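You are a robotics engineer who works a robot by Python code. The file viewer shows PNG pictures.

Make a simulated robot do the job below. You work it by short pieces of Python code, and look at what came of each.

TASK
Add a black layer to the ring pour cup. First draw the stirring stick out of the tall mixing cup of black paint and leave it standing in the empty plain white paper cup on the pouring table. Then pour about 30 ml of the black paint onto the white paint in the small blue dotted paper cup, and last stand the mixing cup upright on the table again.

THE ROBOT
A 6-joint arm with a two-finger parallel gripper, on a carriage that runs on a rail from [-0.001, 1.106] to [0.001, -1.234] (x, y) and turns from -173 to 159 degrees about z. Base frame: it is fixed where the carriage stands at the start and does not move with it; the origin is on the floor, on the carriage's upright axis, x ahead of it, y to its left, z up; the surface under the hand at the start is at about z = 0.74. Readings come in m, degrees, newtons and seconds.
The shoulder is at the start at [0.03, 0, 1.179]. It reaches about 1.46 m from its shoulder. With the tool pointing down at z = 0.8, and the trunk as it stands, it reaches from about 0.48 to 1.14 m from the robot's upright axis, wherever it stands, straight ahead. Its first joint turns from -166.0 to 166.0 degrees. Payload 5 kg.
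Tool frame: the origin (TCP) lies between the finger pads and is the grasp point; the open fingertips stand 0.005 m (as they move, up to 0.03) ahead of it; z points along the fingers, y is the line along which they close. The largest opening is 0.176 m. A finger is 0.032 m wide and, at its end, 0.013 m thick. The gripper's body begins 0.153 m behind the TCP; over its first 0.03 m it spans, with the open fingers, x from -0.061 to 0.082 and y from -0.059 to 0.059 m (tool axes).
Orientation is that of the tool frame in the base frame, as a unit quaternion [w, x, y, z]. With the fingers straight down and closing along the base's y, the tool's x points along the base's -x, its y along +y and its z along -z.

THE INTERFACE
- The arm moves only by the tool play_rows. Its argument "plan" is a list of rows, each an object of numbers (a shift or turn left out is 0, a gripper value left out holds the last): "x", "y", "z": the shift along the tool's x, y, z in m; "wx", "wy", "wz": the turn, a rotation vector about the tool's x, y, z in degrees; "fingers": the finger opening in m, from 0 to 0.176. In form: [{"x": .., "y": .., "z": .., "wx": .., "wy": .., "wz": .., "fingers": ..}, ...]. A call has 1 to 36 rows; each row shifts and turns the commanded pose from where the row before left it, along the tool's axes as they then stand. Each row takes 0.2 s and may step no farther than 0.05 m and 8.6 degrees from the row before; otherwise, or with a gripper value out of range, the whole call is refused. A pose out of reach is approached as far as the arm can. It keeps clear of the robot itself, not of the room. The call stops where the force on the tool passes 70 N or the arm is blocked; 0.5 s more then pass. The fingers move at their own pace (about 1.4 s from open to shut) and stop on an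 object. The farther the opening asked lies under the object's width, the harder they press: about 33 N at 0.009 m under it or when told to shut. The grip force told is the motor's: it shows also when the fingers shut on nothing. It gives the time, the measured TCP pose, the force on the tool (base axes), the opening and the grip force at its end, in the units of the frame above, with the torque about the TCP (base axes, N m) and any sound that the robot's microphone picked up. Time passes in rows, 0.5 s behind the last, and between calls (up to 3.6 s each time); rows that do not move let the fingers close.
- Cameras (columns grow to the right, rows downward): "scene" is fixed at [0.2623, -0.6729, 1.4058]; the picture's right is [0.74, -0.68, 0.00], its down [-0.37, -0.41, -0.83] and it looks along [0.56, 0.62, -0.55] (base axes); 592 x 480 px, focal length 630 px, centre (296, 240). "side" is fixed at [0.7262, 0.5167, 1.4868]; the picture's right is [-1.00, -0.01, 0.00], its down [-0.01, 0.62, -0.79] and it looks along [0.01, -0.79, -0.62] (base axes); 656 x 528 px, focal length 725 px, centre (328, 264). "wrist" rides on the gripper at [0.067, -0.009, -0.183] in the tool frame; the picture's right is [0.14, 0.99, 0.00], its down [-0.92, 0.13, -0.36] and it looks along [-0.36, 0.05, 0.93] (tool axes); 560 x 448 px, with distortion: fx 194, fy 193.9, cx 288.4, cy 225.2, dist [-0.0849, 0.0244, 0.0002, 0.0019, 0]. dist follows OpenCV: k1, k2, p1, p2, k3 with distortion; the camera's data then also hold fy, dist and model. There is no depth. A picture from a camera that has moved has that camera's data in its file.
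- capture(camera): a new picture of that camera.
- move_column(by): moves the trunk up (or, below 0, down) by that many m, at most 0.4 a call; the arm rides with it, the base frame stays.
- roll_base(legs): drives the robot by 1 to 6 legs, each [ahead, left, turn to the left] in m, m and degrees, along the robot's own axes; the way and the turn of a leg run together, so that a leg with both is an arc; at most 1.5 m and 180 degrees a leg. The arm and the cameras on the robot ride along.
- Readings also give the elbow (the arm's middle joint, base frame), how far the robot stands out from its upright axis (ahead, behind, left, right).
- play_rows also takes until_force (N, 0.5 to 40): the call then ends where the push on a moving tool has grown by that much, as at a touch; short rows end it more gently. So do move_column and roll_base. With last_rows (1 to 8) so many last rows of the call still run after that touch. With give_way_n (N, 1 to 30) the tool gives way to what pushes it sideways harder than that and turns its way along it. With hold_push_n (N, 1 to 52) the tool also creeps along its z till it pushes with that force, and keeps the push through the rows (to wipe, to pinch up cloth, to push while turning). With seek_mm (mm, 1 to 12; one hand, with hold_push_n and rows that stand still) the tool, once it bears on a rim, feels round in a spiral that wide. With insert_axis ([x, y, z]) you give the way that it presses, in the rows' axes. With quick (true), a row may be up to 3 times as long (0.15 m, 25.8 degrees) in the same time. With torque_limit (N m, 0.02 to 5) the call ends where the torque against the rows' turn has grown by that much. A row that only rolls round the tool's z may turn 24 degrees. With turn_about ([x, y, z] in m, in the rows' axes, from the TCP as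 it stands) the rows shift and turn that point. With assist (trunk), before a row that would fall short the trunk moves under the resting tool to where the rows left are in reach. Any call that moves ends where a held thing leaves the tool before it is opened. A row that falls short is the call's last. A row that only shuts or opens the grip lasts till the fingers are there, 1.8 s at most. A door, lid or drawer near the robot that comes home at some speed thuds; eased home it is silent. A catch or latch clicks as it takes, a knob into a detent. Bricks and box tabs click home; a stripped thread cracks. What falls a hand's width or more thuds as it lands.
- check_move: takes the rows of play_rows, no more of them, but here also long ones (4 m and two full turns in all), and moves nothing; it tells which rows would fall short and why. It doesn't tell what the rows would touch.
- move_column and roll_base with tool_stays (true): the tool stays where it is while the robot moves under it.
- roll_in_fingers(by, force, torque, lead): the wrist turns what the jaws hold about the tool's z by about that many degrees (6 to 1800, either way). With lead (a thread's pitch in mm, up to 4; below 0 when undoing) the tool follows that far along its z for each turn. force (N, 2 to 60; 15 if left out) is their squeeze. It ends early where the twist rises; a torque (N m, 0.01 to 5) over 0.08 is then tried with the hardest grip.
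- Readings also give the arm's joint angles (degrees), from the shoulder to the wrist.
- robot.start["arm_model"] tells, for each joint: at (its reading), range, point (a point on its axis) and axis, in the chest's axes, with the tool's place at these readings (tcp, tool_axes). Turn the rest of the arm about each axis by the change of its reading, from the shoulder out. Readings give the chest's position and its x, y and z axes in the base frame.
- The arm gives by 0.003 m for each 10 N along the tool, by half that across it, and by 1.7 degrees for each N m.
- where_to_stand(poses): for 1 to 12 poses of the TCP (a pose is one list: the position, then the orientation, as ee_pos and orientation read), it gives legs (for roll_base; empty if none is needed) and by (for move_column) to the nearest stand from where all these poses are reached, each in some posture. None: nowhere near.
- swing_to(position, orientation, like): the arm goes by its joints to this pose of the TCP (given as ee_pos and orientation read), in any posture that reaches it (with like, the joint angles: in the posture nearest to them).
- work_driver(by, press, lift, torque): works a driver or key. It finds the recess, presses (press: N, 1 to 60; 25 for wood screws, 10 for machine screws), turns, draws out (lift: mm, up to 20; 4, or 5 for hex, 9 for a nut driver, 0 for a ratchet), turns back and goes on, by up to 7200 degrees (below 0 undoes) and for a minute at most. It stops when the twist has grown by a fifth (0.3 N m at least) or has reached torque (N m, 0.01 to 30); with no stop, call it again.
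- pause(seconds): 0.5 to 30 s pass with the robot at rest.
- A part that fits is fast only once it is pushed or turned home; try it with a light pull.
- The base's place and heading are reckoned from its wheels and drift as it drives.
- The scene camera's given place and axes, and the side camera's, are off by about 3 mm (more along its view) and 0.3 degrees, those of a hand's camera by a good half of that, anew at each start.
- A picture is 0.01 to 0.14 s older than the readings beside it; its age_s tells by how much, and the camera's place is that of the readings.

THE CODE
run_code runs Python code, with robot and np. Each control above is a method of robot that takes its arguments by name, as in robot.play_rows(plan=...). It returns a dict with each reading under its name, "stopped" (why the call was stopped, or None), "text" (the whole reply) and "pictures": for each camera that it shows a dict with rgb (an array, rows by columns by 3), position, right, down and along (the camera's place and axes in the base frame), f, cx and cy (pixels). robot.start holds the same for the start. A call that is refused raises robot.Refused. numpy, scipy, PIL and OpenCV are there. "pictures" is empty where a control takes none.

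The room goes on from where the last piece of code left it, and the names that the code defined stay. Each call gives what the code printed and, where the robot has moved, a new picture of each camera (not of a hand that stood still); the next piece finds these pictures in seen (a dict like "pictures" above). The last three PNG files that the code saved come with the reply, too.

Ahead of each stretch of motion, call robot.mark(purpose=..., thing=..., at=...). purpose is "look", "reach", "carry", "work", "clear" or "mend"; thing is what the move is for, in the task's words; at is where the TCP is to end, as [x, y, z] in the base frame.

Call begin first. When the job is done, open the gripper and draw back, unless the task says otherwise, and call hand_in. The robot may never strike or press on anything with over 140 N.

Request:
begin()

```text
The code runs in /workdir/runs/start0.
time_s: 0.0
ee_pos: [0.6461, 0.051, 1.0754]
orientation: [0.0, 0.0, 1.0, 0.0]
ft_force: [0.1, 0.3, 0.0]
ft_torque: [-0.01, 0.0, -0.01]
grip_width: 0.1759
grasp_force: 0.1
joint angles: [-4.8, 23.4, 0.0, 119.8, 0.0, 36.8, 4.7]
elbow: [0.3286, 0.0244, 1.7598]
trunk travel left (down, up): [-0.146, 0.204]
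robot x, y, heading: [-0.0008, -0.0009, 0.1]
stands out: [0.706, 0.247, 1.336, 1.464]
chest position: [0.0001, 0.0009, 1.1805]
chest axes: [[1.0, 0.0, 0.0], [0.0, 1.0, 0.0], [0.0, 0.0, 1.0]]
at 0 s; pictures: scene, wrist, side
```

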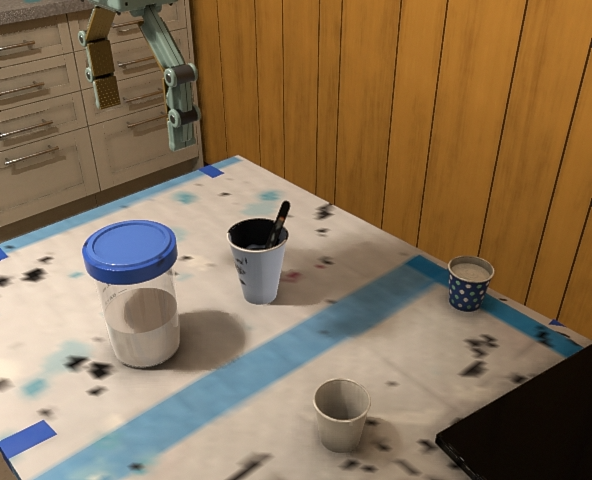

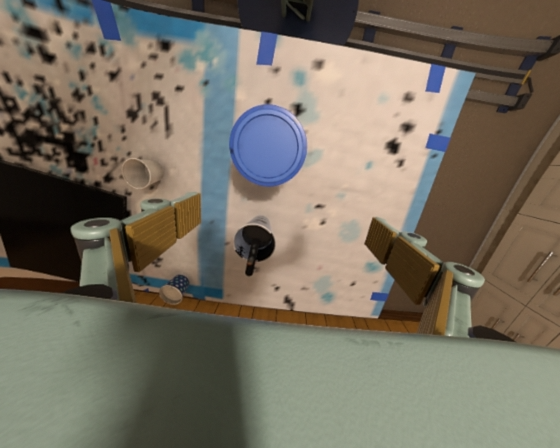

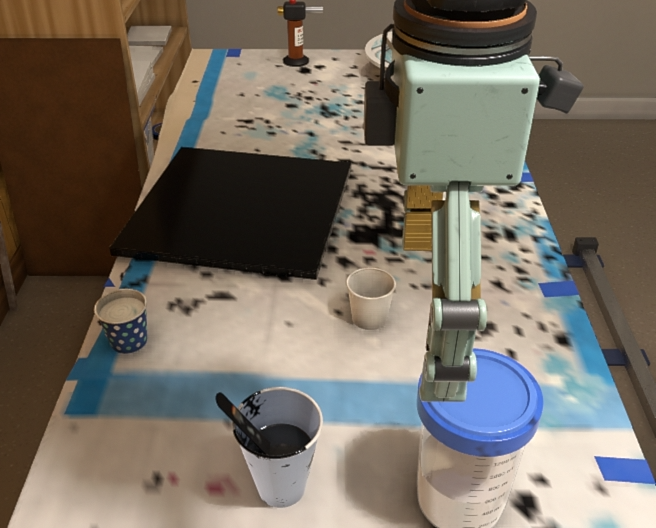

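```python
import cv2, os
from PIL import Image
S=robot.start
print({k:v for k,v in S.items() if k not in('pictures','text')})
P=S['pictures']
for c in P:
    print(c,{k:v for k,v in P[c].items() if k!='rgb'})
    Image.fromarray(P[c]['rgb']).save(f'{c}0.png')
def crop(img,x0,y0,x1,y1,s,name,grid=10):
    im=cv2.resize(img[y0:y1,x0:x1],None,fx=s,fy=s,interpolation=cv2.INTER_CUBIC)
    if grid:
        for x in range((x0+grid-1)//grid*grid,x1,grid):
            X=int((x-x0+0.5)*s); cv2.line(im,(X,0),(X,8),(255,0,0),1); cv2.putText(im,str(x),(X-12,20),0,0.4,(255,0,0),1)
        for y in range((y0+grid-1)//grid*grid,y1,grid):
            Y=int((y-y0+0.5)*s); cv2.line(im,(0,Y),(8,Y),(255,0,0),1); cv2.putText(im,str(y),(10,Y+4),0,0.4,(255,0,0),1)
    if name: Image.fromarray(im).save(name)
    return im
crop(P['scene']['rgb'],200,185,320,315,7,'a.png')
crop(P['side']['rgb'],200,370,340,520,6,'b.png')
crop(P['wrist']['rgb'],110,140,310,320,5,'c.png')
print(os.getcwd())
```

```text
{'stopped': None, 'time_s': 0.0, 'ee_pos': [0.6461, 0.051, 1.0754], 'orientation': [0.0, 0.0, 1.0, 0.0], 'ft_force': [0.1, 0.3, 0.0], 'ft_torque': [-0.01, 0.0, -0.01], 'grip_width': 0.1759, 'grasp_force': 0.1, 'joint angles': [-4.8, 23.4, 0.0, 119.8, 0.0, 36.8, 4.7], 'elbow': [0.3286, 0.0244, 1.7598], 'trunk travel left (down, up)': [-0.146, 0.204], 'robot x, y, heading': [-0.0008, -0.0009, 0.1], 'stands out': [0.706, 0.247, 1.336, 1.464], 'chest position': [0.0001, 0.0009, 1.1805], 'chest axes': [[1.0, 0.0, 0.0], [0.0, 1.0, 0.0], [0.0, 0.0, 1.0]], 'arm_model': {'at': [-4.78, 23.41, 0.0, 119.76, 0.05, 36.82, 4.73], 'range': [[-164.0, 164.0], [-84.0, 118.0], [0.0, 0.0], [2.0, 147.0], [-164.0, 164.0], [-115.0, 115.0], [-172.0, 172.0]], 'point': [[0.03, 0.0, -0.178], [0.03, 0.0, 0.0], [0.1072, 0.0065, 0.1788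], [0.3284, 0.0249, 0.5782], [0.4542, 0.0355, 0.4847], [0.6452, 0.0514, 0.2287], [0.6452, 0.0515, 0.1587]], 'axis': [[0.0, 0.0, -1.0], [-0.0833, 0.9965, 0.0], [0.0, 0.0, 0.0], [-0.0833, 0.9965, 0.0], [0.5973, 0.0499, -0.8004], [-0.0826, 0.9966, 0.0005], [0.0001, 0.0005, -1.0]], 'slides': [False, False, False, False, False, False, False], 'tcp': [0.6453, 0.0516, -0.1043], 'tool_axes': [[-1.0, -0.0002, -0.0001], [-0.0002, 1.0, 0.0005], [0.0001, 0.0005, -1.0]]}}
scene {'position': array([ 0.2623, -0.6729,  1.4058]), 'right': array([ 0.7377, -0.6752,  0.    ]), 'down': array([-0.3722, -0.4066, -0.8344]), 'along': array([ 0.5633,  0.6155, -0.5512]), 'f': 630.5, 'cx': 296.0, 'cy': 240.0, 'age_s': 0.061}
wrist {'position': array([0.5762, 0.0424, 1.2582]), 'right': array([-1.376e-01,  9.905e-01,  3.000e-04]), 'down': array([0.923 , 0.1281, 0.3628]), 'along': array([ 0.3593,  0.0502, -0.9318]), 'f': 194.0, 'cx': 288.4, 'cy': 225.2, 'fy': 193.9, 'dist': array([-0.0849,  0.0244,  0.0002,  0.0019,  0.    ]), 'model': 'radial', 'age_s': 0.036}
side {'position': array([0.7262, 0.5167, 1.4868]), 'right': array([-0.9999, -0.0117,  0.    ]), 'down': array([-0.0072,  0.6165, -0.7873]), 'along': array([ 0.0092, -0.7872, -0.6166]), 'f': 724.8, 'cx': 328.0, 'cy': 264.0, 'age_s': 0.066}
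/workdir/runs/start0
at 0 s; pictures: a.png, b.png, c.png
```

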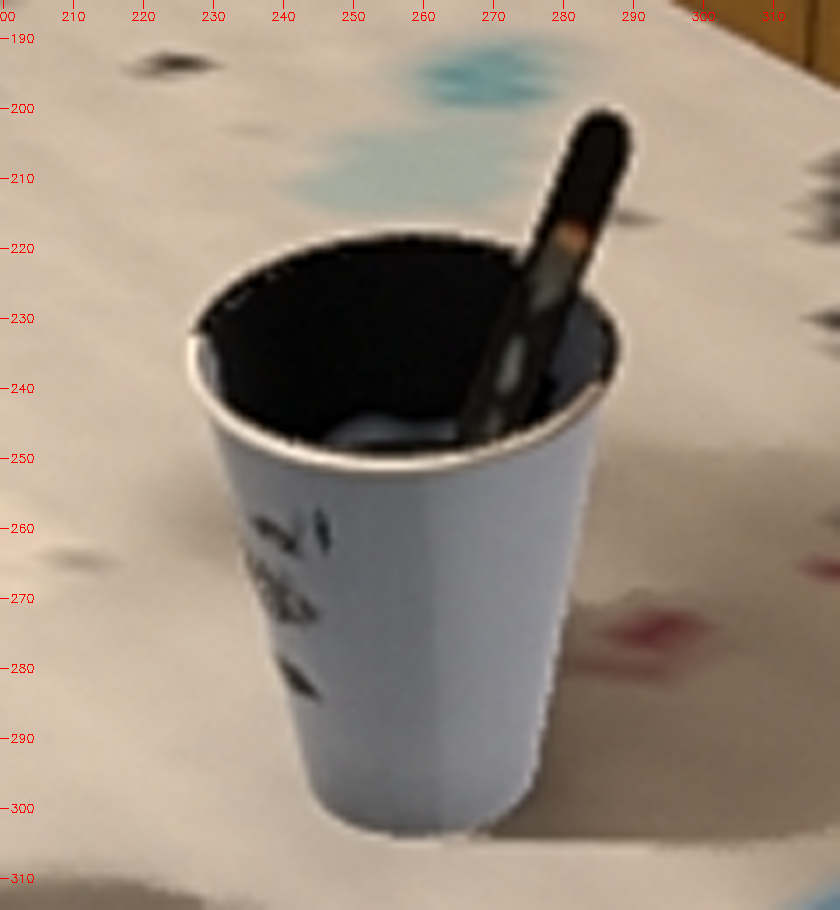

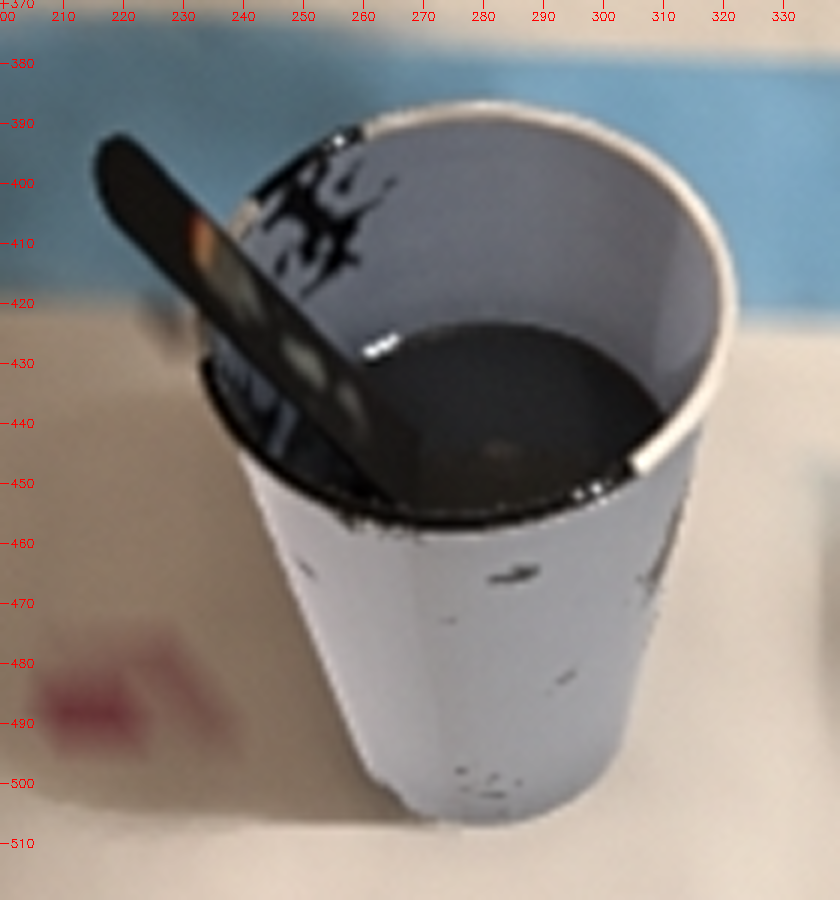

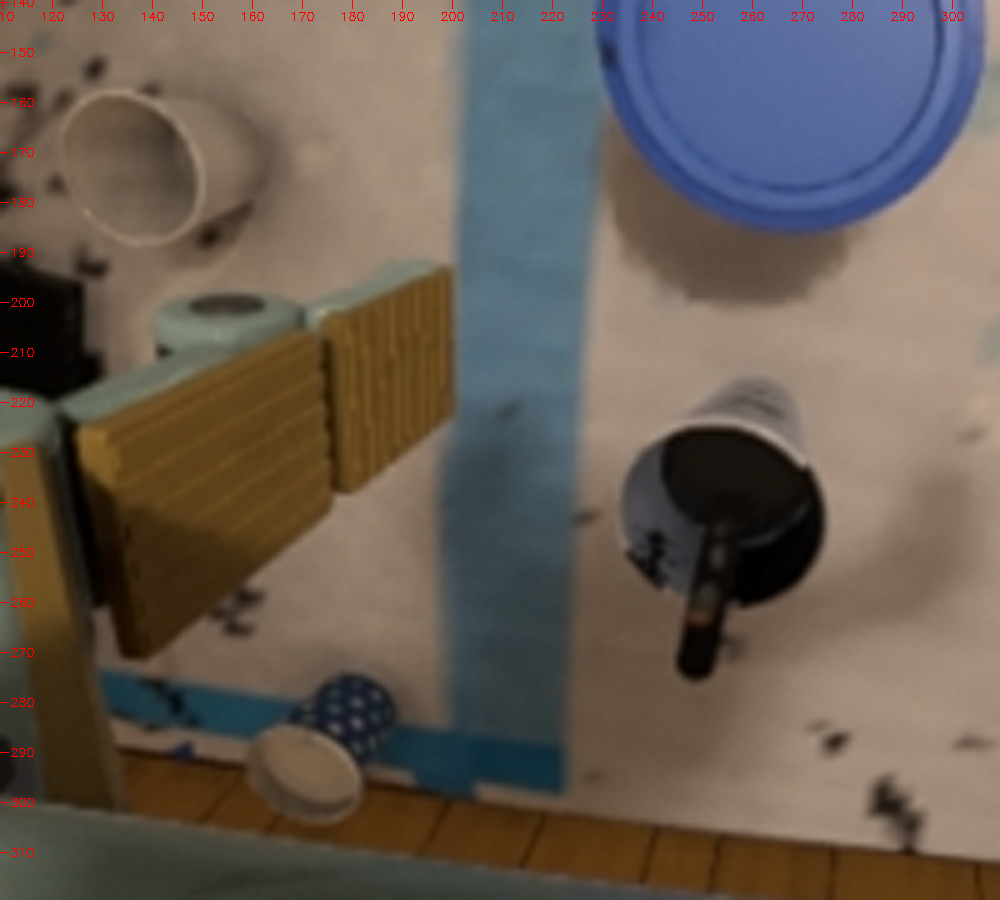

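```python
a=crop(P['scene']['rgb'],435,245,505,320,10,None)
b=crop(P['side']['rgb'],85,282,155,357,10,None)
Image.fromarray(np.hstack([a,b])).save('a.png')
a=crop(P['scene']['rgb'],305,370,380,460,9,None)
b=crop(P['side']['rgb'],335,255,410,345,9,None)
Image.fromarray(np.hstack([a,b])).save('b.png')
a=crop(P['scene']['rgb'],70,200,200,390,5,None)
b=crop(P['side']['rgb'],405,338,555,528,5,None)
Image.fromarray(np.hstack([a,b])).save('c.png')
```

```text
at 0 s; pictures: a.png, b.png, c.png
```

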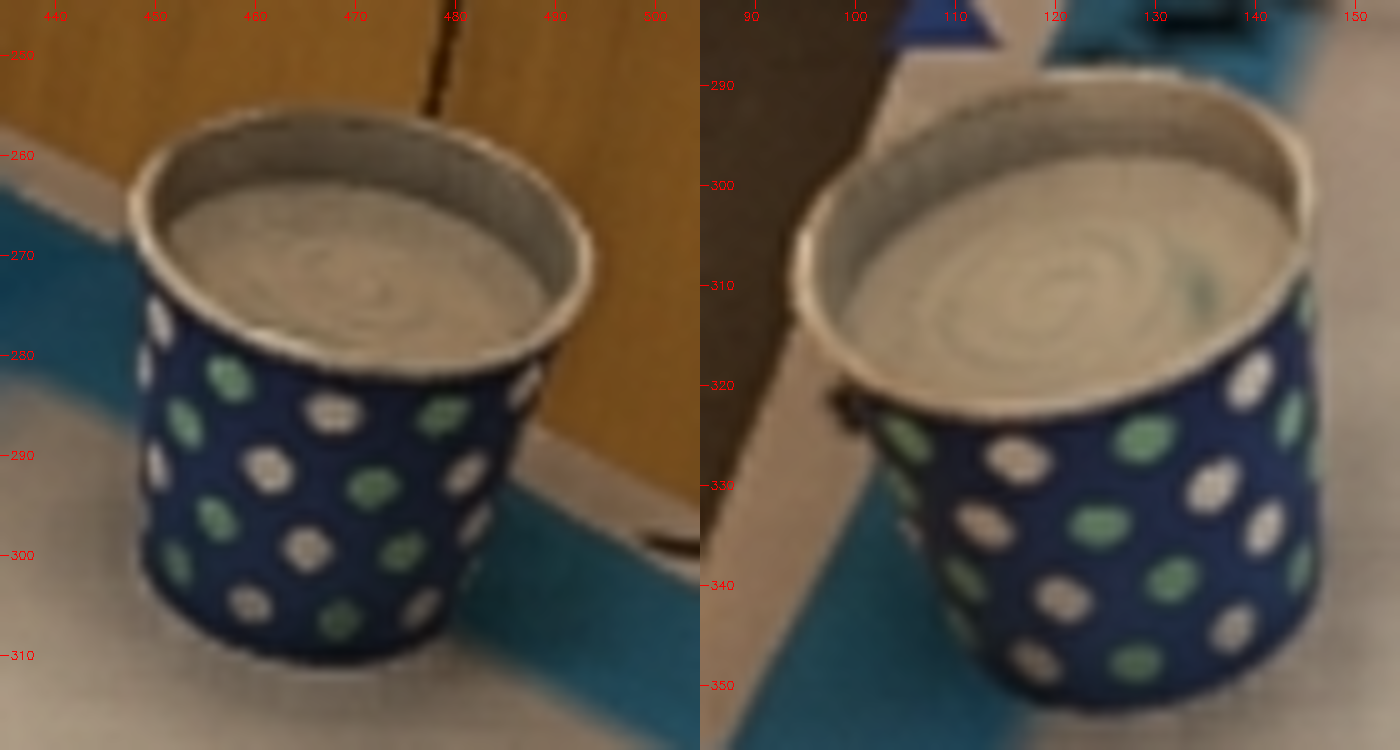

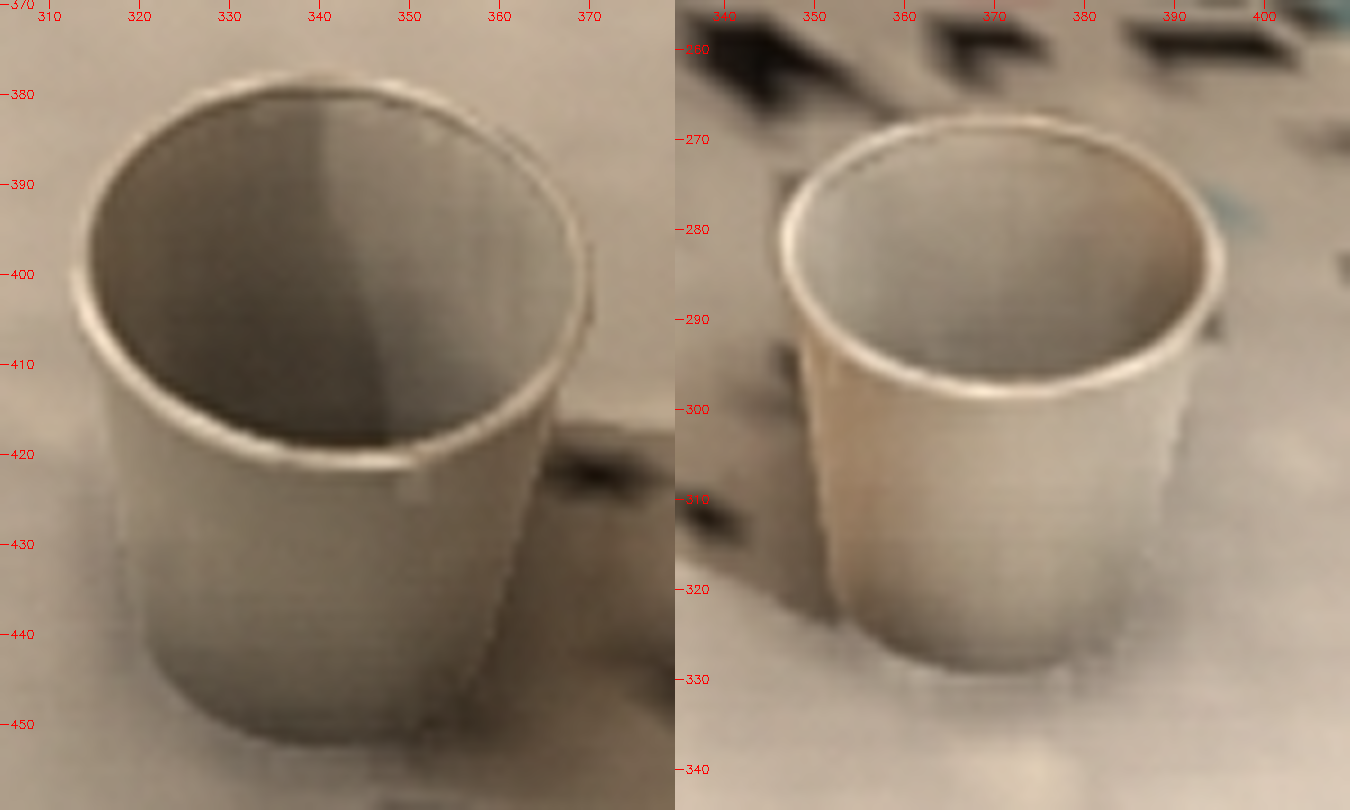

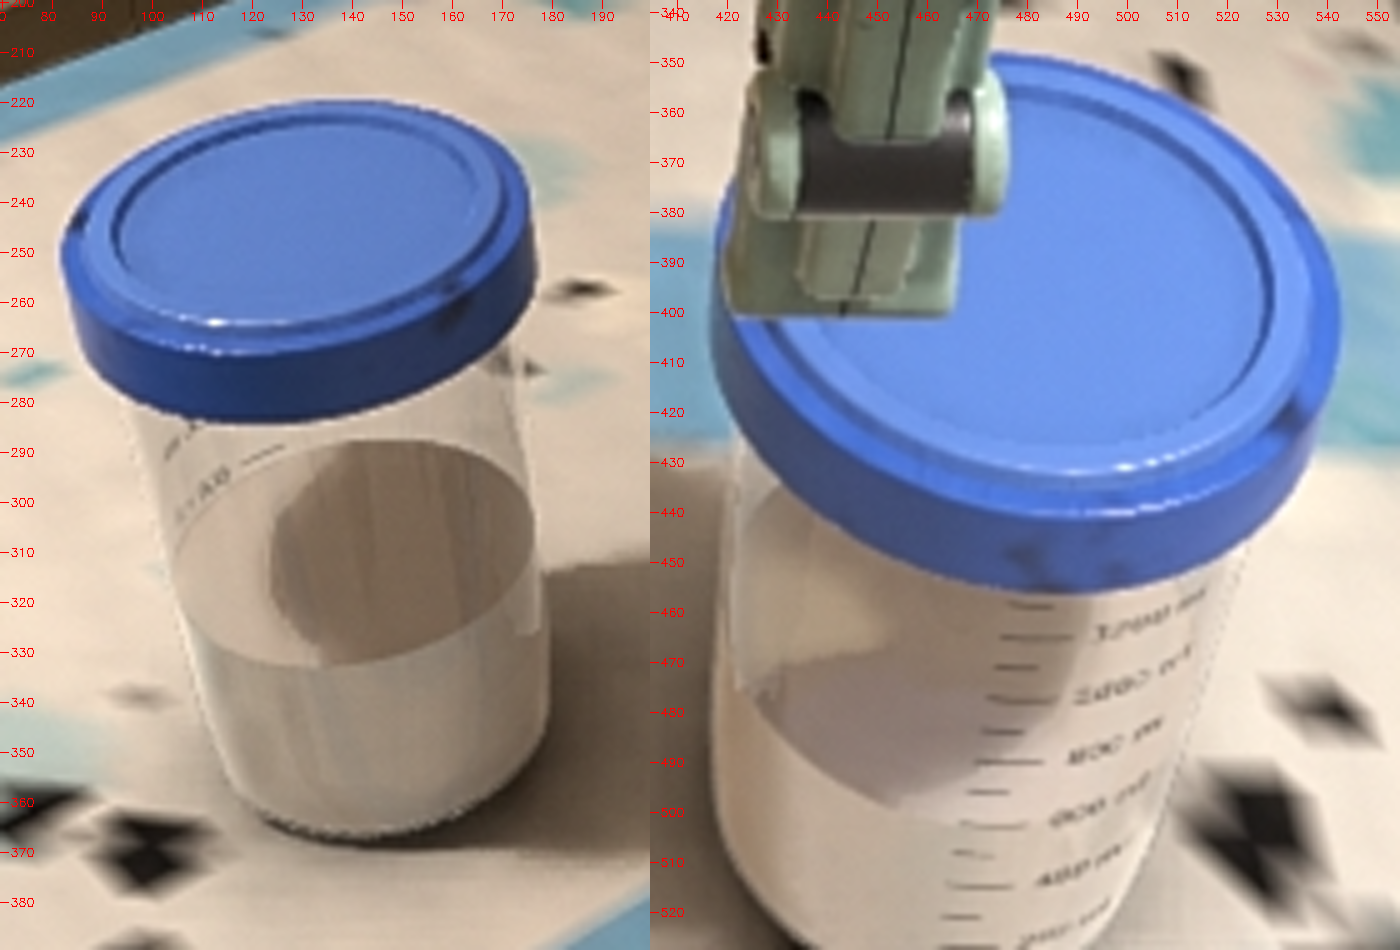

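```python
from scipy.optimize import least_squares
from scipy.spatial.transform import Rotation as Rot, Slerp
def proj(cam,X):
    X=np.atleast_2d(X)-cam['position']
    x=X@cam['right'];y=X@cam['down'];z=X@cam['along']
    x=x/z;y=y/z
    if 'dist' in cam:
        k1,k2,p1,p2,k3=cam['dist'];r2=x*x+y*y
        rad=1+k1*r2+k2*r2**2+k3*r2**3
        x,y=x*rad+2*p1*x*y+p2*(r2+2*x*x), y*rad+p1*(r2+2*y*y)+2*p2*x*y
    return np.c_[cam['cx']+cam['f']*x, cam['cy']+cam.get('fy',cam['f'])*y]
def ray(cam,u,v):
    if 'dist' in cam:
        K=np.array([[cam['f'],0,cam['cx']],[0,cam['fy'],cam['cy']],[0,0,1]])
        x,y=cv2.undistortPointsIter(np.array([[[u,v]]],float),K,np.array(cam['dist']),None,None,(3,100,1e-9))[0,0]
    else:
        x=(u-cam['cx'])/cam['f'];y=(v-cam['cy'])/cam['f']
    d=cam['along']+x*cam['right']+y*cam['down']
    return d/np.linalg.norm(d)
def onz(cam,u,v,z):
    d=ray(cam,u,v);return cam['position']+d*(z-cam['position'][2])/d[2]
def tri(obs):
    A=np.zeros((3,3));b=np.zeros(3)
    for cam,u,v in obs:
        d=ray(cam,u,v);M=np.eye(3)-np.outer(d,d);A+=M;b+=M@cam['position']
    X=np.linalg.solve(A,b)
    return X,[ (proj(c,X)[0]-[u,v]).round(1) for c,u,v in obs]
th=np.linspace(0,2*np.pi,1441)
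def circ(x,y,z,r): return np.c_[x+r*np.cos(th),y+r*np.sin(th),np.full_like(th,z)]
def cres(cam,C,pts):
    q=proj(cam,C); out=[]
    cen=q.mean(0)
    for p in pts:
        d=np.linalg.norm(q[:-1]-p,axis=1);i=d.argmin()
        t=q[i+1]-q[i];n=np.array([t[1],-t[0]]);n/=np.linalg.norm(n)
        if n@(q[i]-cen)<0:n=-n
        out.append(n@(p-q[i]))
    return np.array(out)
def cp(pts,x0,y0,s,off=0): return np.array([(x0+(X-off)/s,y0+Y/s) for X,Y in pts])
sc,sd,wr=P['scene'],P['side'],P['wrist']
# outer edge of rims
mix_sc=cp([(187,352),(200,318),(260,265),(340,238),(410,232),(500,245),(600,300),(620,350),(600,400),(520,452),(390,474),(280,455),(215,412)],200,185,7)
mix_sd=cp([(198,340),(235,212),(300,152),(380,115),(480,100),(600,120),(690,185),(738,300),(715,395),(640,478),(550,520),(450,533),(340,512),(250,455),(208,390)],200,370,6)
mix_wr=cp([(620,510),(640,450),(715,415),(790,440),(826,510),(800,578),(750,606),(660,588)],110,140,5)
dot_sc=cp([(128,205),(160,150),(230,115),(320,104),(440,118),(540,170),(593,255),(560,335),(490,370),(410,377),(300,360),(200,312),(145,260)],435,245,10)
dot_sd=cp([(790,270),(820,195),(900,128),(1000,85),(1120,68),(1230,90),(1295,140),(1316,200),(1290,285),(1220,355),(1120,403),(1010,418),(900,402),(820,350)],85,282,10,700)
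dot_wr=cp([(247,765),(260,735),(290,724),(330,737),(360,770),(362,795),(345,818),(320,823),(280,810)],110,140,5)
wh_sc=cp([(72,280),(95,190),(180,108),(320,72),(450,100),(550,175),(592,275),(560,380),(470,450),(360,472),(230,452),(120,380)],305,370,9)
wh_sd=cp([(780,240),(810,175),(900,125),(1000,113),(1110,130),(1195,190),(1225,260),(1190,335),(1110,383),(1010,398),(900,380),(815,320)],335,255,9,675)
wh_wr=cp([(60,150),(78,105),(118,88),(170,112),(205,180),(188,230),(145,246),(90,220)],110,140,5)
fits={}
for n,obs,x0 in [('mix',[(sc,mix_sc),(sd,mix_sd),(wr,mix_wr)],[.8,0,.86,.045]),('dot',[(sc,dot_sc),(sd,dot_sd),(wr,dot_wr)],[1.03,-.3,.82,.04]),('wh',[(sc,wh_sc),(sd,wh_sd),(wr,wh_wr)],[.66,-.3,.82,.04])]:
    for o in (obs[:2],obs):
        r=least_squares(lambda p:np.concatenate([cres(c,circ(*p),q) for c,q in o]),x0,diff_step=1e-4,x_scale=.01)
        print(n,r.x.round(4),np.std(r.fun).round(2)); 
    print(r.fun.round(1))
    fits[n]=r.x
```

```text
mix [ 0.7879 -0.0065  0.8564  0.0501] 0.48
mix [ 0.7878 -0.0067  0.8562  0.05  ] 0.57
[-0.9 -0.6  0.3  0.6  0.6  0.2  0.2  0.2  0.2  0.  -0.1 -0.5 -1.4 -0.5
  0.1  0.2  0.2  0.2  0.5 -0.2 -0.1  0.2  0.7  0.8  0.6  0.3  0.1 -0.2
 -0.6  0.   0.6  0.4 -1.  -1.5 -0.8  0. ]
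dot [ 1.0301 -0.2547  0.8042  0.037 ] 0.31
dot [ 1.0299 -0.2551  0.8043  0.0371] 0.52
[ 0.3  0.   0.   0.1  0.7  0.3 -0.7 -0.4  0.2  0.2  0.2  0.   0.2  0.1
  0.2  0.   0.1  0.2 -0.1 -0.6 -0.8 -0.4  0.2  0.6  0.4  0.2 -0.2  1.
  1.   1.   0.1 -0.8 -1.5 -0.7 -0.2  0.2]
wh [ 0.6728 -0.3084  0.8064  0.0362] 0.45
wh [ 0.6723 -0.3087  0.8067  0.0362] 0.62
[-0.6 -0.9 -0.3  0.6  0.6  0.4  0.2 -0.1 -0.1 -0.5 -0.6 -0.7 -0.1 -0.2
 -0.4 -0.5  0.1 -0.1  0.4  0.6  0.8  0.8  0.8 -0.1  0.6  1.   1.4  0.4
 -0.6 -1.2 -0.6  0.1]
at 0 s; pictures: none, as the robot has not moved
```

```python
mb_sc=cp([(312,790),(330,815),(370,833),(420,839),(470,833),(510,815),(535,785)],200,185,7)
mb_sd=cp([(368,775),(410,810),(470,827),(530,820),(585,793),(615,755)],200,370,6)
db_sc=cp([(142,575),(170,618),(230,650),(320,665),(400,655),(450,625)],435,245,10)
db_sd=cp([(990,675),(1040,705),(1110,714),(1200,698),(1280,655),(1315,610)],85,282,10,700)
wb_sc=cp([(148,660),(190,708),(260,738),(330,746),(400,738)],305,370,9)
wb_sd=cp([(842,615),(880,648),(940,668),(1000,674),(1060,665),(1110,640)],335,255,9,675)
for n,obs in [('mix',[(sc,mb_sc),(sd,mb_sd)]),('dot',[(sc,db_sc),(sd,db_sd)]),('wh',[(sc,wb_sc),(sd,wb_sd)])]:
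    f=fits[n]
    r=least_squares(lambda p:np.concatenate([cres(c,circ(f[0],f[1],*p),q) for c,q in obs]),[.74,.027],diff_step=1e-4,x_scale=.01)
    print(n,'base',r.x.round(4),r.fun.round(1))
    r=least_squares(lambda p:np.concatenate([cres(c,circ(*p),q) for c,q in obs]),[f[0],f[1],.74,.027],diff_step=1e-4,x_scale=.01)
    print(n,'base',r.x.round(4),r.fun.round(1))
ml_sd=cp([(410,330),(450,322),(500,320),(560,332),(620,362),(665,410)],200,370,6)
ml_sc=cp([(325,438),(360,418),(400,414),(450,418)],200,185,7)
ml_wr=cp([(660,460),(668,495),(695,525),(760,535),(795,515)],110,140,5)
dl_sc=cp([(170,225),(220,195),(320,181),(420,196),(500,240),(550,305)],435,245,10)
dl_sd=cp([(843,320),(880,258),(960,200),(1060,165),(1150,155),(1230,175),(1290,230)],85,282,10,700)
for n,obs,x0 in [('mix',[(sd,ml_sd),(sc,ml_sc),(wr,ml_wr)],[.81,.04]),('mix',[(sd,ml_sd)],[.81,.04]),('dot',[(sc,dl_sc),(sd,dl_sd)],[.79,.033])]:
    f=fits[n]
    r=least_squares(lambda p:np.concatenate([cres(c,circ(f[0],f[1],*p),q) for c,q in obs]),x0,diff_step=1e-4,x_scale=.01)
    print(n,'level',r.x.round(4),r.fun.round(1))
# stick
def c1(X,Y,x0,y0,s): return (x0+X/s,y0+Y/s)
print('tip',tri([(sc,*c1(612,110,200,185,7)),(sd,*c1(105,137,200,370,6)),(wr,*c1(694,682,110,140,5))]))
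print('tipc',tri([(sc,*c1(601,140,200,185,7)),(sd,*c1(125,175,200,370,6)),(wr,*c1(696,662,110,140,5))]))
print('orange',tri([(sc,*c1(573,233,200,185,7)),(sd,*c1(202,240,200,370,6)),(wr,*c1(702,616,110,140,5))]))
print('spot',tri([(sc,*c1(512,365,200,185,7)),(sd,*c1(305,360,200,370,6)),(wr,*c1(715,557,110,140,5))]))
lid_sc=cp([(62,245),(120,170),(220,118),(340,98),(460,120),(525,180)],70,200,5)
lid_sd=cp([(1010,52),(1130,75),(1250,150),(1325,245)],405,338,5,650)
lid_wr=cp([(600,40),(650,160),(790,235),(920,180),(985,40)],110,140,5)
r=least_squares(lambda p:np.concatenate([cres(c,circ(*p),q) for c,q in [(sc,lid_sc),(sd,lid_sd),(wr,lid_wr)]]),[.57,0,.92,.06],diff_step=1e-4,x_scale=.01);print('jar',r.x.round(4),r.fun.round(1));fits['jar']=r.x
```

```text
mix base [0.7362 0.0296] [-1.6 -0.7 -0.5 -0.3  0.2  0.5  0.3  0.4  0.6  0.6  0.3  0.1 -0.7]
mix base [ 0.789  -0.0063  0.7347  0.0288] [-0.8 -0.3 -0.3 -0.2  0.1  0.3  0.3 -0.3 -0.2  0.1  0.2  0.6  0.3]
dot base [0.7352 0.0264] [ 0.4  0.7  0.2 -0.5 -0.6 -0.3 -0.5 -0.2 -0.1  0.1  0.5  0.4]
dot base [ 1.0288 -0.2545  0.7362  0.0267] [-0.2  0.4  0.2 -0.3 -0.2  0.2 -0.1  0.1 -0.  -0.   0.1 -0.2]
wh base [0.7352 0.0253] [-0.2 -0.5 -1.1 -1.1 -0.1  1.1  0.8  0.3  0.3  0.5  0.9]
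wh base [ 0.6733 -0.3075  0.7368  0.0268] [-0.4 -0.  -0.3 -0.3  0.5 -0.1 -0.  -0.2 -0.1  0.3  0.7]
mix level [0.8116 0.0355] [-1.  -1.4 -1.5 -1.4 -0.3  1.5  0.4  1.8  1.7  1.4  2.   0.8 -0.  -0.9
 -0.4]
mix level [0.8049 0.039 ] [ 0.4  0.1 -0.  -0.3 -0.2  0.1]
dot level [0.792 0.032] [ 0.3  0.2  0.2  0.4  0.  -0.3  0.2 -0.3 -0.5 -0.4  0.2  0.1 -0.1]
tip (array([ 0.85076942, -0.00980352,  0.89671978]), [array([ 0.2, -0.2]), array([0.4, 0.5]), array([-0.1,  0.1])])
tipc (array([ 0.84735102, -0.00956675,  0.88837498]), [array([0.1, 0.7]), array([ 0.9, -0.4]), array([0.4, 0.7])])
orange (array([ 0.83568567, -0.01152128,  0.86855422]), [array([-0.3,  0.8]), array([ 0.5, -0.4]), array([0.1, 0.7])])
spot (array([ 0.81885479, -0.0098213 ,  0.83867648]), [array([0.2, 0.7]), array([ 0.2, -1.5]), array([0.8, 0.2])])
jar [0.577  0.0093 0.9261 0.0623] [-0.8 -1.   0.1  0.6  0.5  0.7 -0.7  0.3 -0.1  1.2 -0.3 -0.8  0.3 -0.6
  0.3]
at 0 s; pictures: none, as the robot has not moved
```

```python
def q2R(q): return Rot.from_quat([q[1],q[2],q[3],q[0]]).as_matrix()
def R2q(R):
    q=Rot.from_matrix(R).as_quat();return [q[3],q[0],q[1],q[2]]
p0=np.array(S['ee_pos']);R0=q2R(S['orientation'])
def onplane(cam,u,v,pt,n):
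    d=ray(cam,u,v);return cam['position']+d*((np.array(pt)-cam['position'])@n)/(d@n)
for nm,X,Y in [('tip1',450,268),('tip2',455,405),('b1',322,322),('b2',340,492),('m1',318,332),('m2',332,505),('m3',80,432),('m4',135,658)]:
    W=onplane(wr,*c1(X,Y,110,140,5),p0+[0,-.088,0],np.array([0,1,0]))
    print(nm,(R0.T@(W-p0)).round(4))
# canvas, wall
print('canvas corner',tri([(sc,436,435),(sd,318,273)]))
print([onz(sd,u,v,.76).round(3) for u,v in [(110,249),(180,148),(351,160)]])
print('table corner',onz(sc,238,155,.736),onz(sc,590,340,.736),'wall foot',onz(sc,205,166,0))
AM=S['arm_model'];JI=[0,1,3,4,5,6]
def fk(q,chest=np.array(S['chest position']),pts=False):
    R=np.eye(3);t=np.zeros(3);out=[]
    for i in JI:
        a=np.array(AM['axis'][i]);a=a/np.linalg.norm(a);p=np.array(AM['point'][i])
        out.append(R@p+t+chest)
        Ri=Rot.from_rotvec(a*np.radians(q[i]-AM['at'][i])).as_matrix()
        t=R@(p-Ri@p)+t;R=R@Ri
    pos=R@np.array(AM['tcp'])+t+chest;Rt=R@np.array(AM['tool_axes']).T
    return (pos,Rt,out) if pts else (pos,Rt)
def ik(p,R,q0):
    def f(x):
        q=np.zeros(7);q[JI]=x;pp,RR=fk(q)
        return np.r_[(pp-p)*3,Rot.from_matrix(RR@R.T).as_rotvec()]
    r=least_squares(f,np.array(q0,float)[JI],method='lm');q=np.zeros(7);q[JI]=r.x
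    return q,np.linalg.norm(r.fun)
def sideR(psi,al):
    psi,al=np.radians([psi,al])
    z=np.array([np.cos(al)*np.cos(psi),np.cos(al)*np.sin(psi),-np.sin(al)])
    x=np.array([np.sin(al)*np.cos(psi),np.sin(al)*np.sin(psi),np.cos(al)])
    return np.c_[x,np.cross(z,x),z]
def track(poses,q,n=10,show=True):
    for (pa,Ra),(pb,Rb) in zip(poses[:-1],poses[1:]):
        sl=Slerp([0,1],Rot.from_matrix([Ra,Rb]))
        for t in np.linspace(0,1,n+1)[1:]:
            q,e=ik(pa+(pb-pa)*t,sl(t).as_matrix(),q)
        if show: print(pb.round(3),q.round(0),round(e,4),'wrist',fk(q,pts=True)[2][4].round(2))
    return q
A=np.array
for psi,al,psp in [(-65,25,-45),(-65,30,-65),(-70,20,-35)]:
    print(psi,al,psp)
    h=A([np.cos(np.radians(psp)),np.sin(np.radians(psp)),0]);left=A([-h[1],h[0],0])
    pp=A([1.03,-.255,.82])+left*.085
    track([(p0,R0),(A([.76,-.308,.97]),R0),(A([.74,.1,.86]),sideR(psi,al)),(A([.788,-.007,.785]),sideR(psi,al)),(pp,sideR(psp,al)),(pp,Rot.from_rotvec(h*np.radians(60)).as_matrix()@sideR(psp,al))],S['joint angles'])
crop(P['scene']['rgb'],60,0,220,160,6,'a.png')
crop(P['side']['rgb'],350,0,600,410,3,'b.png',grid=20)
```

```text
tip1 [ 0.0204 -0.088  -0.0007]
tip2 [-0.0084 -0.088   0.0002]
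b1 [ 0.0221 -0.088  -0.0463]
b2 [-0.0069 -0.088  -0.0449]
m1 [ 0.0209 -0.088  -0.0476]
m2 [-0.0079 -0.088  -0.0475]
m3 [ 0.0232 -0.088  -0.0937]
m4 [-0.0064 -0.088  -0.092 ]
canvas corner (array([ 0.75439019, -0.39835808,  0.75259572]), [array([-1.1,  0.7]), array([-0.8, -0.5])])
[array([ 1.102, -0.448,  0.76 ]), array([ 1.044, -0.792,  0.76 ]), array([ 0.695, -0.748,  0.76 ])]
table corner [1.09531616 0.44532859 0.736     ] [ 1.09350423 -0.44147903  0.736     ] wall foot [1.81462297 1.68630512 0.        ]
-65 25 -45
[ 0.76  -0.308  0.97 ] [ 23.  41.   0. 100.   0.  39. -23.] 0.0 wrist [ 0.76 -0.31  1.3 ]
[0.74 0.1  0.86] [-33.  60.   0. 112. -79.  66.  -8.] 0.0 wrist [0.61 0.37 1.  ]
[ 0.788 -0.007  0.785] [-23.  67.   0. 110. -91.  65.  -3.] 0.0 wrist [0.66 0.27 0.93]
[ 1.09  -0.195  0.82 ] [  -1.   69.    0.   88. -122.   51.  -21.] 0.0 wrist [0.88 0.02 0.96]
[ 1.09  -0.195  0.82 ] [   5.   72.    0.   98. -161.   67.   59.] 0.0 wrist [ 0.79 -0.07  0.89]
-65 30 -65
[ 0.76  -0.308  0.97 ] [ 23.  41.   0. 100.   0.  39. -23.] 0.0 wrist [ 0.76 -0.31  1.3 ]
[0.74 0.1  0.86] [-32.  58.   0. 113. -79.  61. -10.] 0.0 wrist [0.62 0.36 1.03]
[ 0.788 -0.007  0.785] [-22.  65.   0. 111. -91.  60.  -5.] 0.0 wrist [0.67 0.25 0.95]
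[ 1.107 -0.219  0.82 ] [ -2.  73.   0.  70. -87.  53. -45.] 0.0 wrist [0.99 0.04 0.99]
[ 1.107 -0.219  0.82 ] [   1.   72.    0.   89. -138.   61.   51.] 0.0 wrist [ 0.85 -0.02  0.9 ]
-70 20 -35
[ 0.76  -0.308  0.97 ] [ 23.  41.   0. 100.   0.  39. -23.] 0.0 wrist [ 0.76 -0.31  1.3 ]
[0.74 0.1  0.86] [-33.  63.   0. 108. -74.  72.  -9.] 0.0 wrist [0.63 0.39 0.97]
[ 0.788 -0.007  0.785] [-24.  70.   0. 105. -84.  70.  -5.] 0.0 wrist [0.68 0.29 0.9 ]
[ 1.079 -0.185  0.82 ] [   0.   69.    0.   96. -141.   57.  -10.] 0.0 wrist [ 0.82 -0.01  0.93]
[ 1.079 -0.185  0.82 ] [   7.   72.    0.  100. -169.   72.   60.] 0.0 wrist [ 0.77 -0.09  0.88]
at 0 s; pictures: a.png, b.png
```

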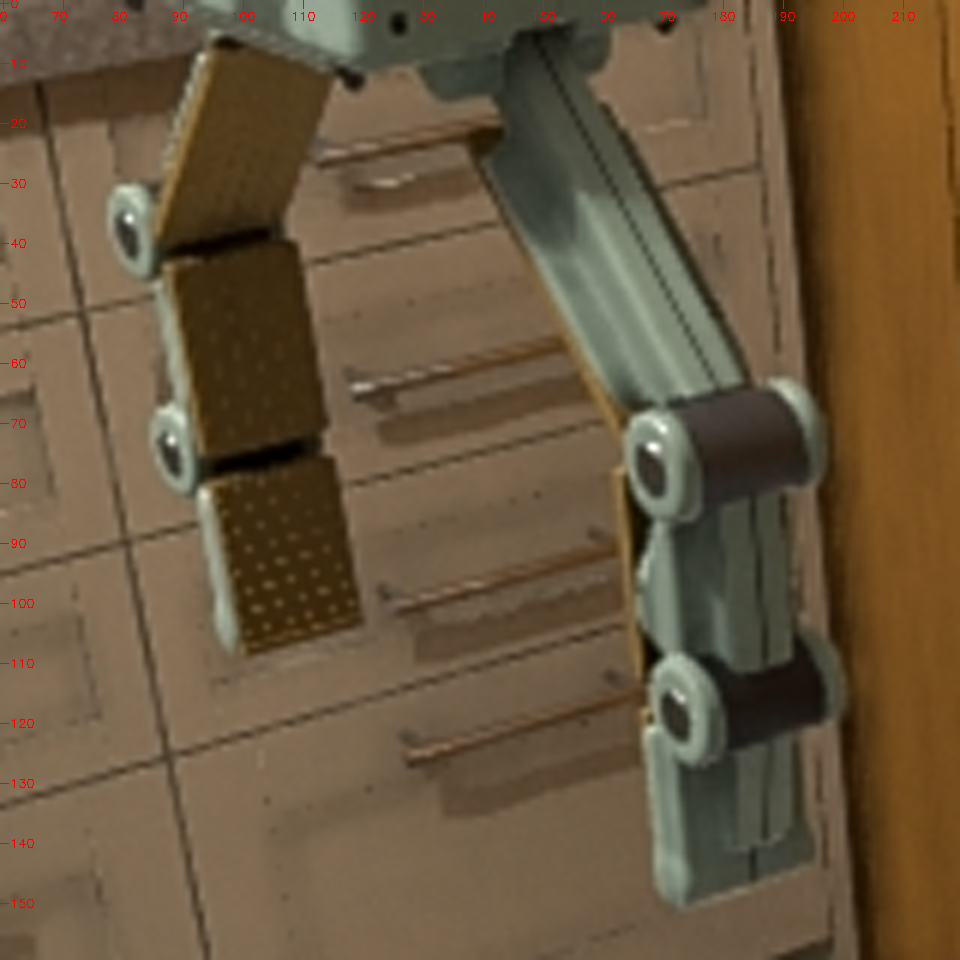

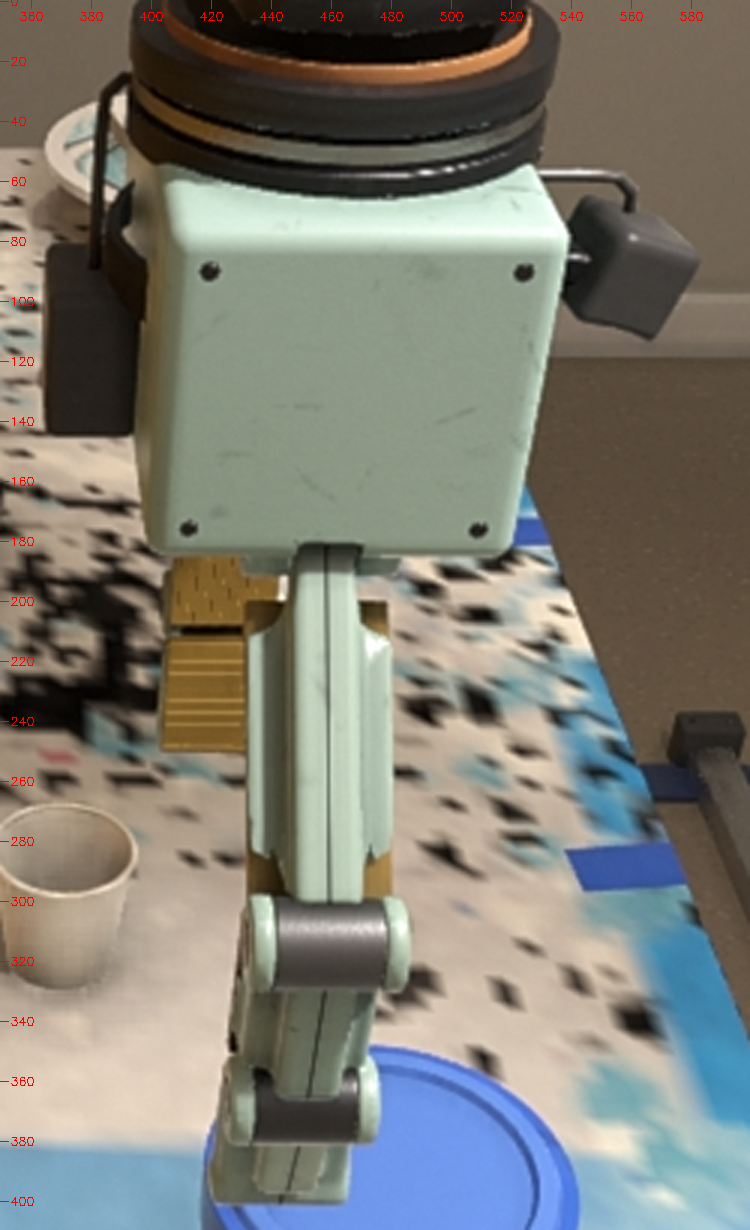

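```python
def overlay(cam,box,s,curves,name=None,grid=10,col=(0,255,0)):
    im=crop(cam['rgb'],*box,s,None,grid)
    for C in curves:
        q=(proj(cam,C)-box[:2])*s
        if len(q)==1: cv2.circle(im,tuple(q[0].round().astype(int).tolist()),3,col,1)
        else: cv2.polylines(im,[(q*16).round().astype(np.int32)],False,col,1,cv2.LINE_AA,4)
    if name: Image.fromarray(im).save(name)
    return im
def pads(p,R,w,tip):
    return [p+A([[-.016,s*w/2,tip-.045],[-.016,s*w/2,tip],[.016,s*w/2,tip],[.016,s*w/2,tip-.045]])@R.T for s in(-1,1)]
cv=pads(p0,R0,.176,.005)
overlay(sc,(60,0,220,160),6,cv,'a.png')
overlay(sd,(380,180,520,420),4,cv,'b.png')
overlay(wr,(60,170,500,340),3,cv,'c.png',20)
```

```text
at 0 s; pictures: a.png, b.png, c.png
```

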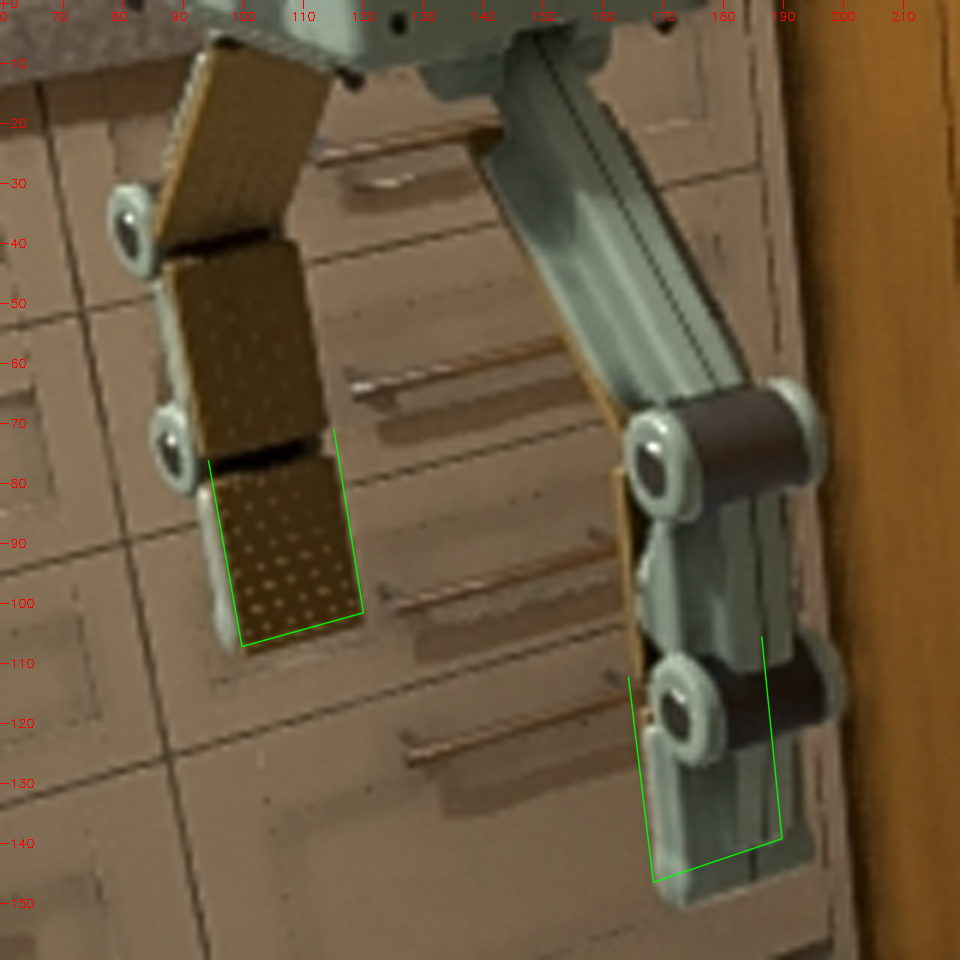

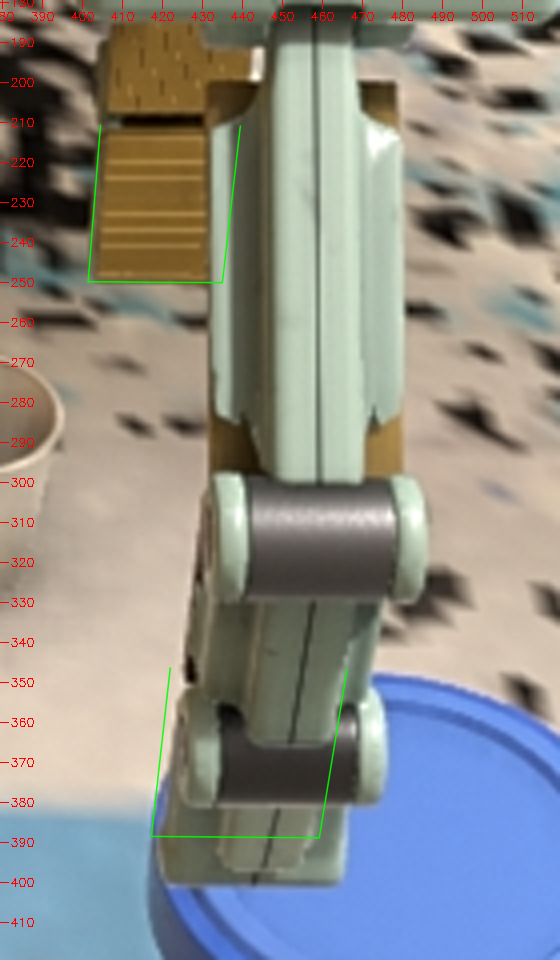

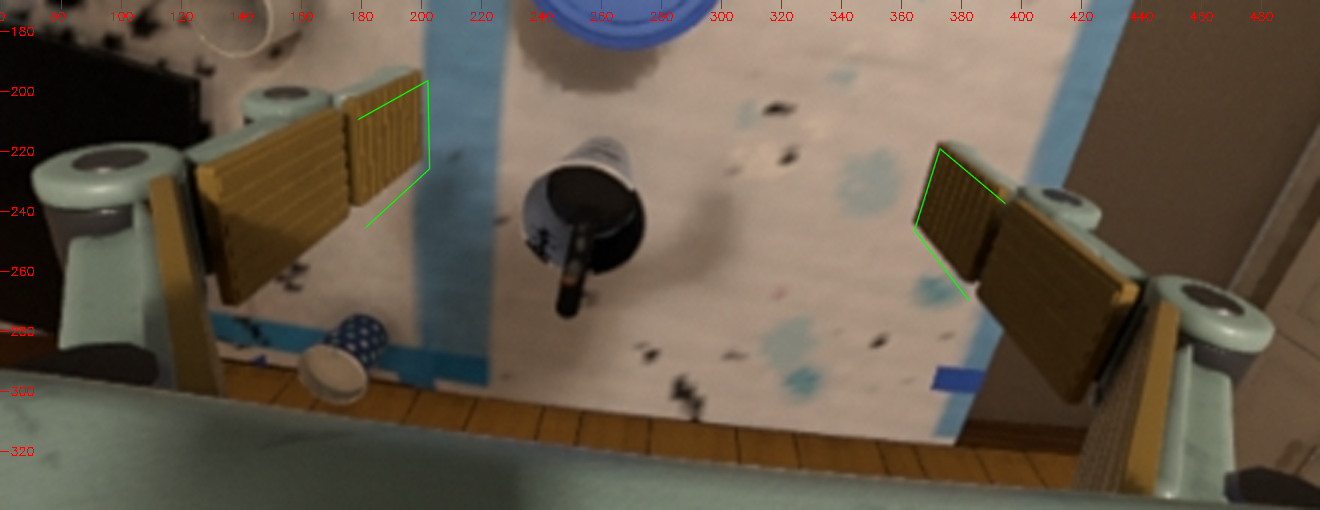

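```python
from scipy.interpolate import CubicSpline, PchipInterpolator
cmd={'p':p0.copy(),'R':R0.copy(),'w':.176}
def rows_of(poses):
    p,R=cmd['p'],cmd['R'];rows=[]
    for pn,Rn,w in poses:
        d=R.T@(pn-p);v=np.degrees(Rot.from_matrix(R.T@Rn).as_rotvec())
        r=dict(zip(['x','y','z','wx','wy','wz'],map(float,np.r_[d,v])))
        if w is not None:r['fingers']=float(w)
        rows.append(r);p,R=pn,Rn
    return rows
def show(r):
    print({k:r[k] for k in ('stopped','time_s','ee_pos','orientation','ft_force','ft_torque','grip_width','grasp_force','joint angles') if k in r})
def play(poses,**kw):
    global last
    r=robot.play_rows(plan=rows_of(poses),**kw);last=r;show(r)
    if r['stopped']: cmd['p']=A(r['ee_pos']);cmd['R']=q2R(r['orientation']);print(r['text'])
    else:
        cmd['p'],cmd['R']=poses[-1][0].copy(),poses[-1][1].copy()
        print('err mm',((A(r['ee_pos'])-cmd['p'])*1e3).round(1),'deg',np.degrees(Rot.from_matrix(q2R(r['orientation'])@cmd['R'].T).as_rotvec()).round(2))
    return r
def ease(t): return t*t*(3-2*t)
def bez(pts,t):
    pts=[A(p,float) for p in pts]
    while len(pts)>1: pts=[a+(b-a)*t for a,b in zip(pts[:-1],pts[1:])]
    return pts[0]
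def path(pts,Ra,Rb,n,w=None):
    sl=Slerp([0,1],Rot.from_matrix([Ra,Rb]));out=[]
    for i in range(1,n+1):
        t=ease(i/n);out.append((bez(pts,t),sl(t).as_matrix(),None if w is None else w))
    return out
pre=A([.842,-.010,.95])
robot.mark(purpose='reach',thing='stirring stick',at=[.842,-.010,.897])
r=play(path([p0,[.83,-.006,1.04],pre],R0,R0,10,w=.045))
print(r['text'])
```

```text
{'stopped': None, 'time_s': 2.5, 'ee_pos': [0.8423, -0.0095, 0.9487], 'orientation': [-0.001, -0.001, 1.0, 0.0], 'ft_force': [-1.1, -1.1, -0.1], 'ft_torque': [0.02, 0.01, -0.01], 'grip_width': 0.045, 'grasp_force': 0.1, 'joint angles': [0.7, 43.6, 0.0, 97.2, 0.1, 39.2, -0.8]}
err mm [ 0.3  0.5 -1.3] deg [0.   0.11 0.11]
time_s: 2.5
ee_pos: [0.8423, -0.0095, 0.9487]
orientation: [-0.001, -0.001, 1.0, 0.0]
ft_force: [-1.1, -1.1, -0.1]
ft_torque: [0.02, 0.01, -0.01]
grip_width: 0.045
grasp_force: 0.1
joint angles: [0.7, 43.6, 0.0, 97.2, 0.1, 39.2, -0.8]
elbow: [0.5111, -0.0067, 1.6184]
joints allow a turn about the tool's z of: [170.0, -170.0]
trunk travel left (down, up): [-0.146, 0.204]
robot x, y, heading: [-0.0008, -0.0009, 0.1]
stands out: [0.904, 0.247, 1.336, 1.464]
chest position: [0.0003, 0.0009, 1.1805]
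chest axes: [[1.0, 0.0, -0.0002], [0.0, 1.0, 0.0], [0.0002, 0.0, 1.0]]
at 2 s; pictures: scene, wrist, side
```

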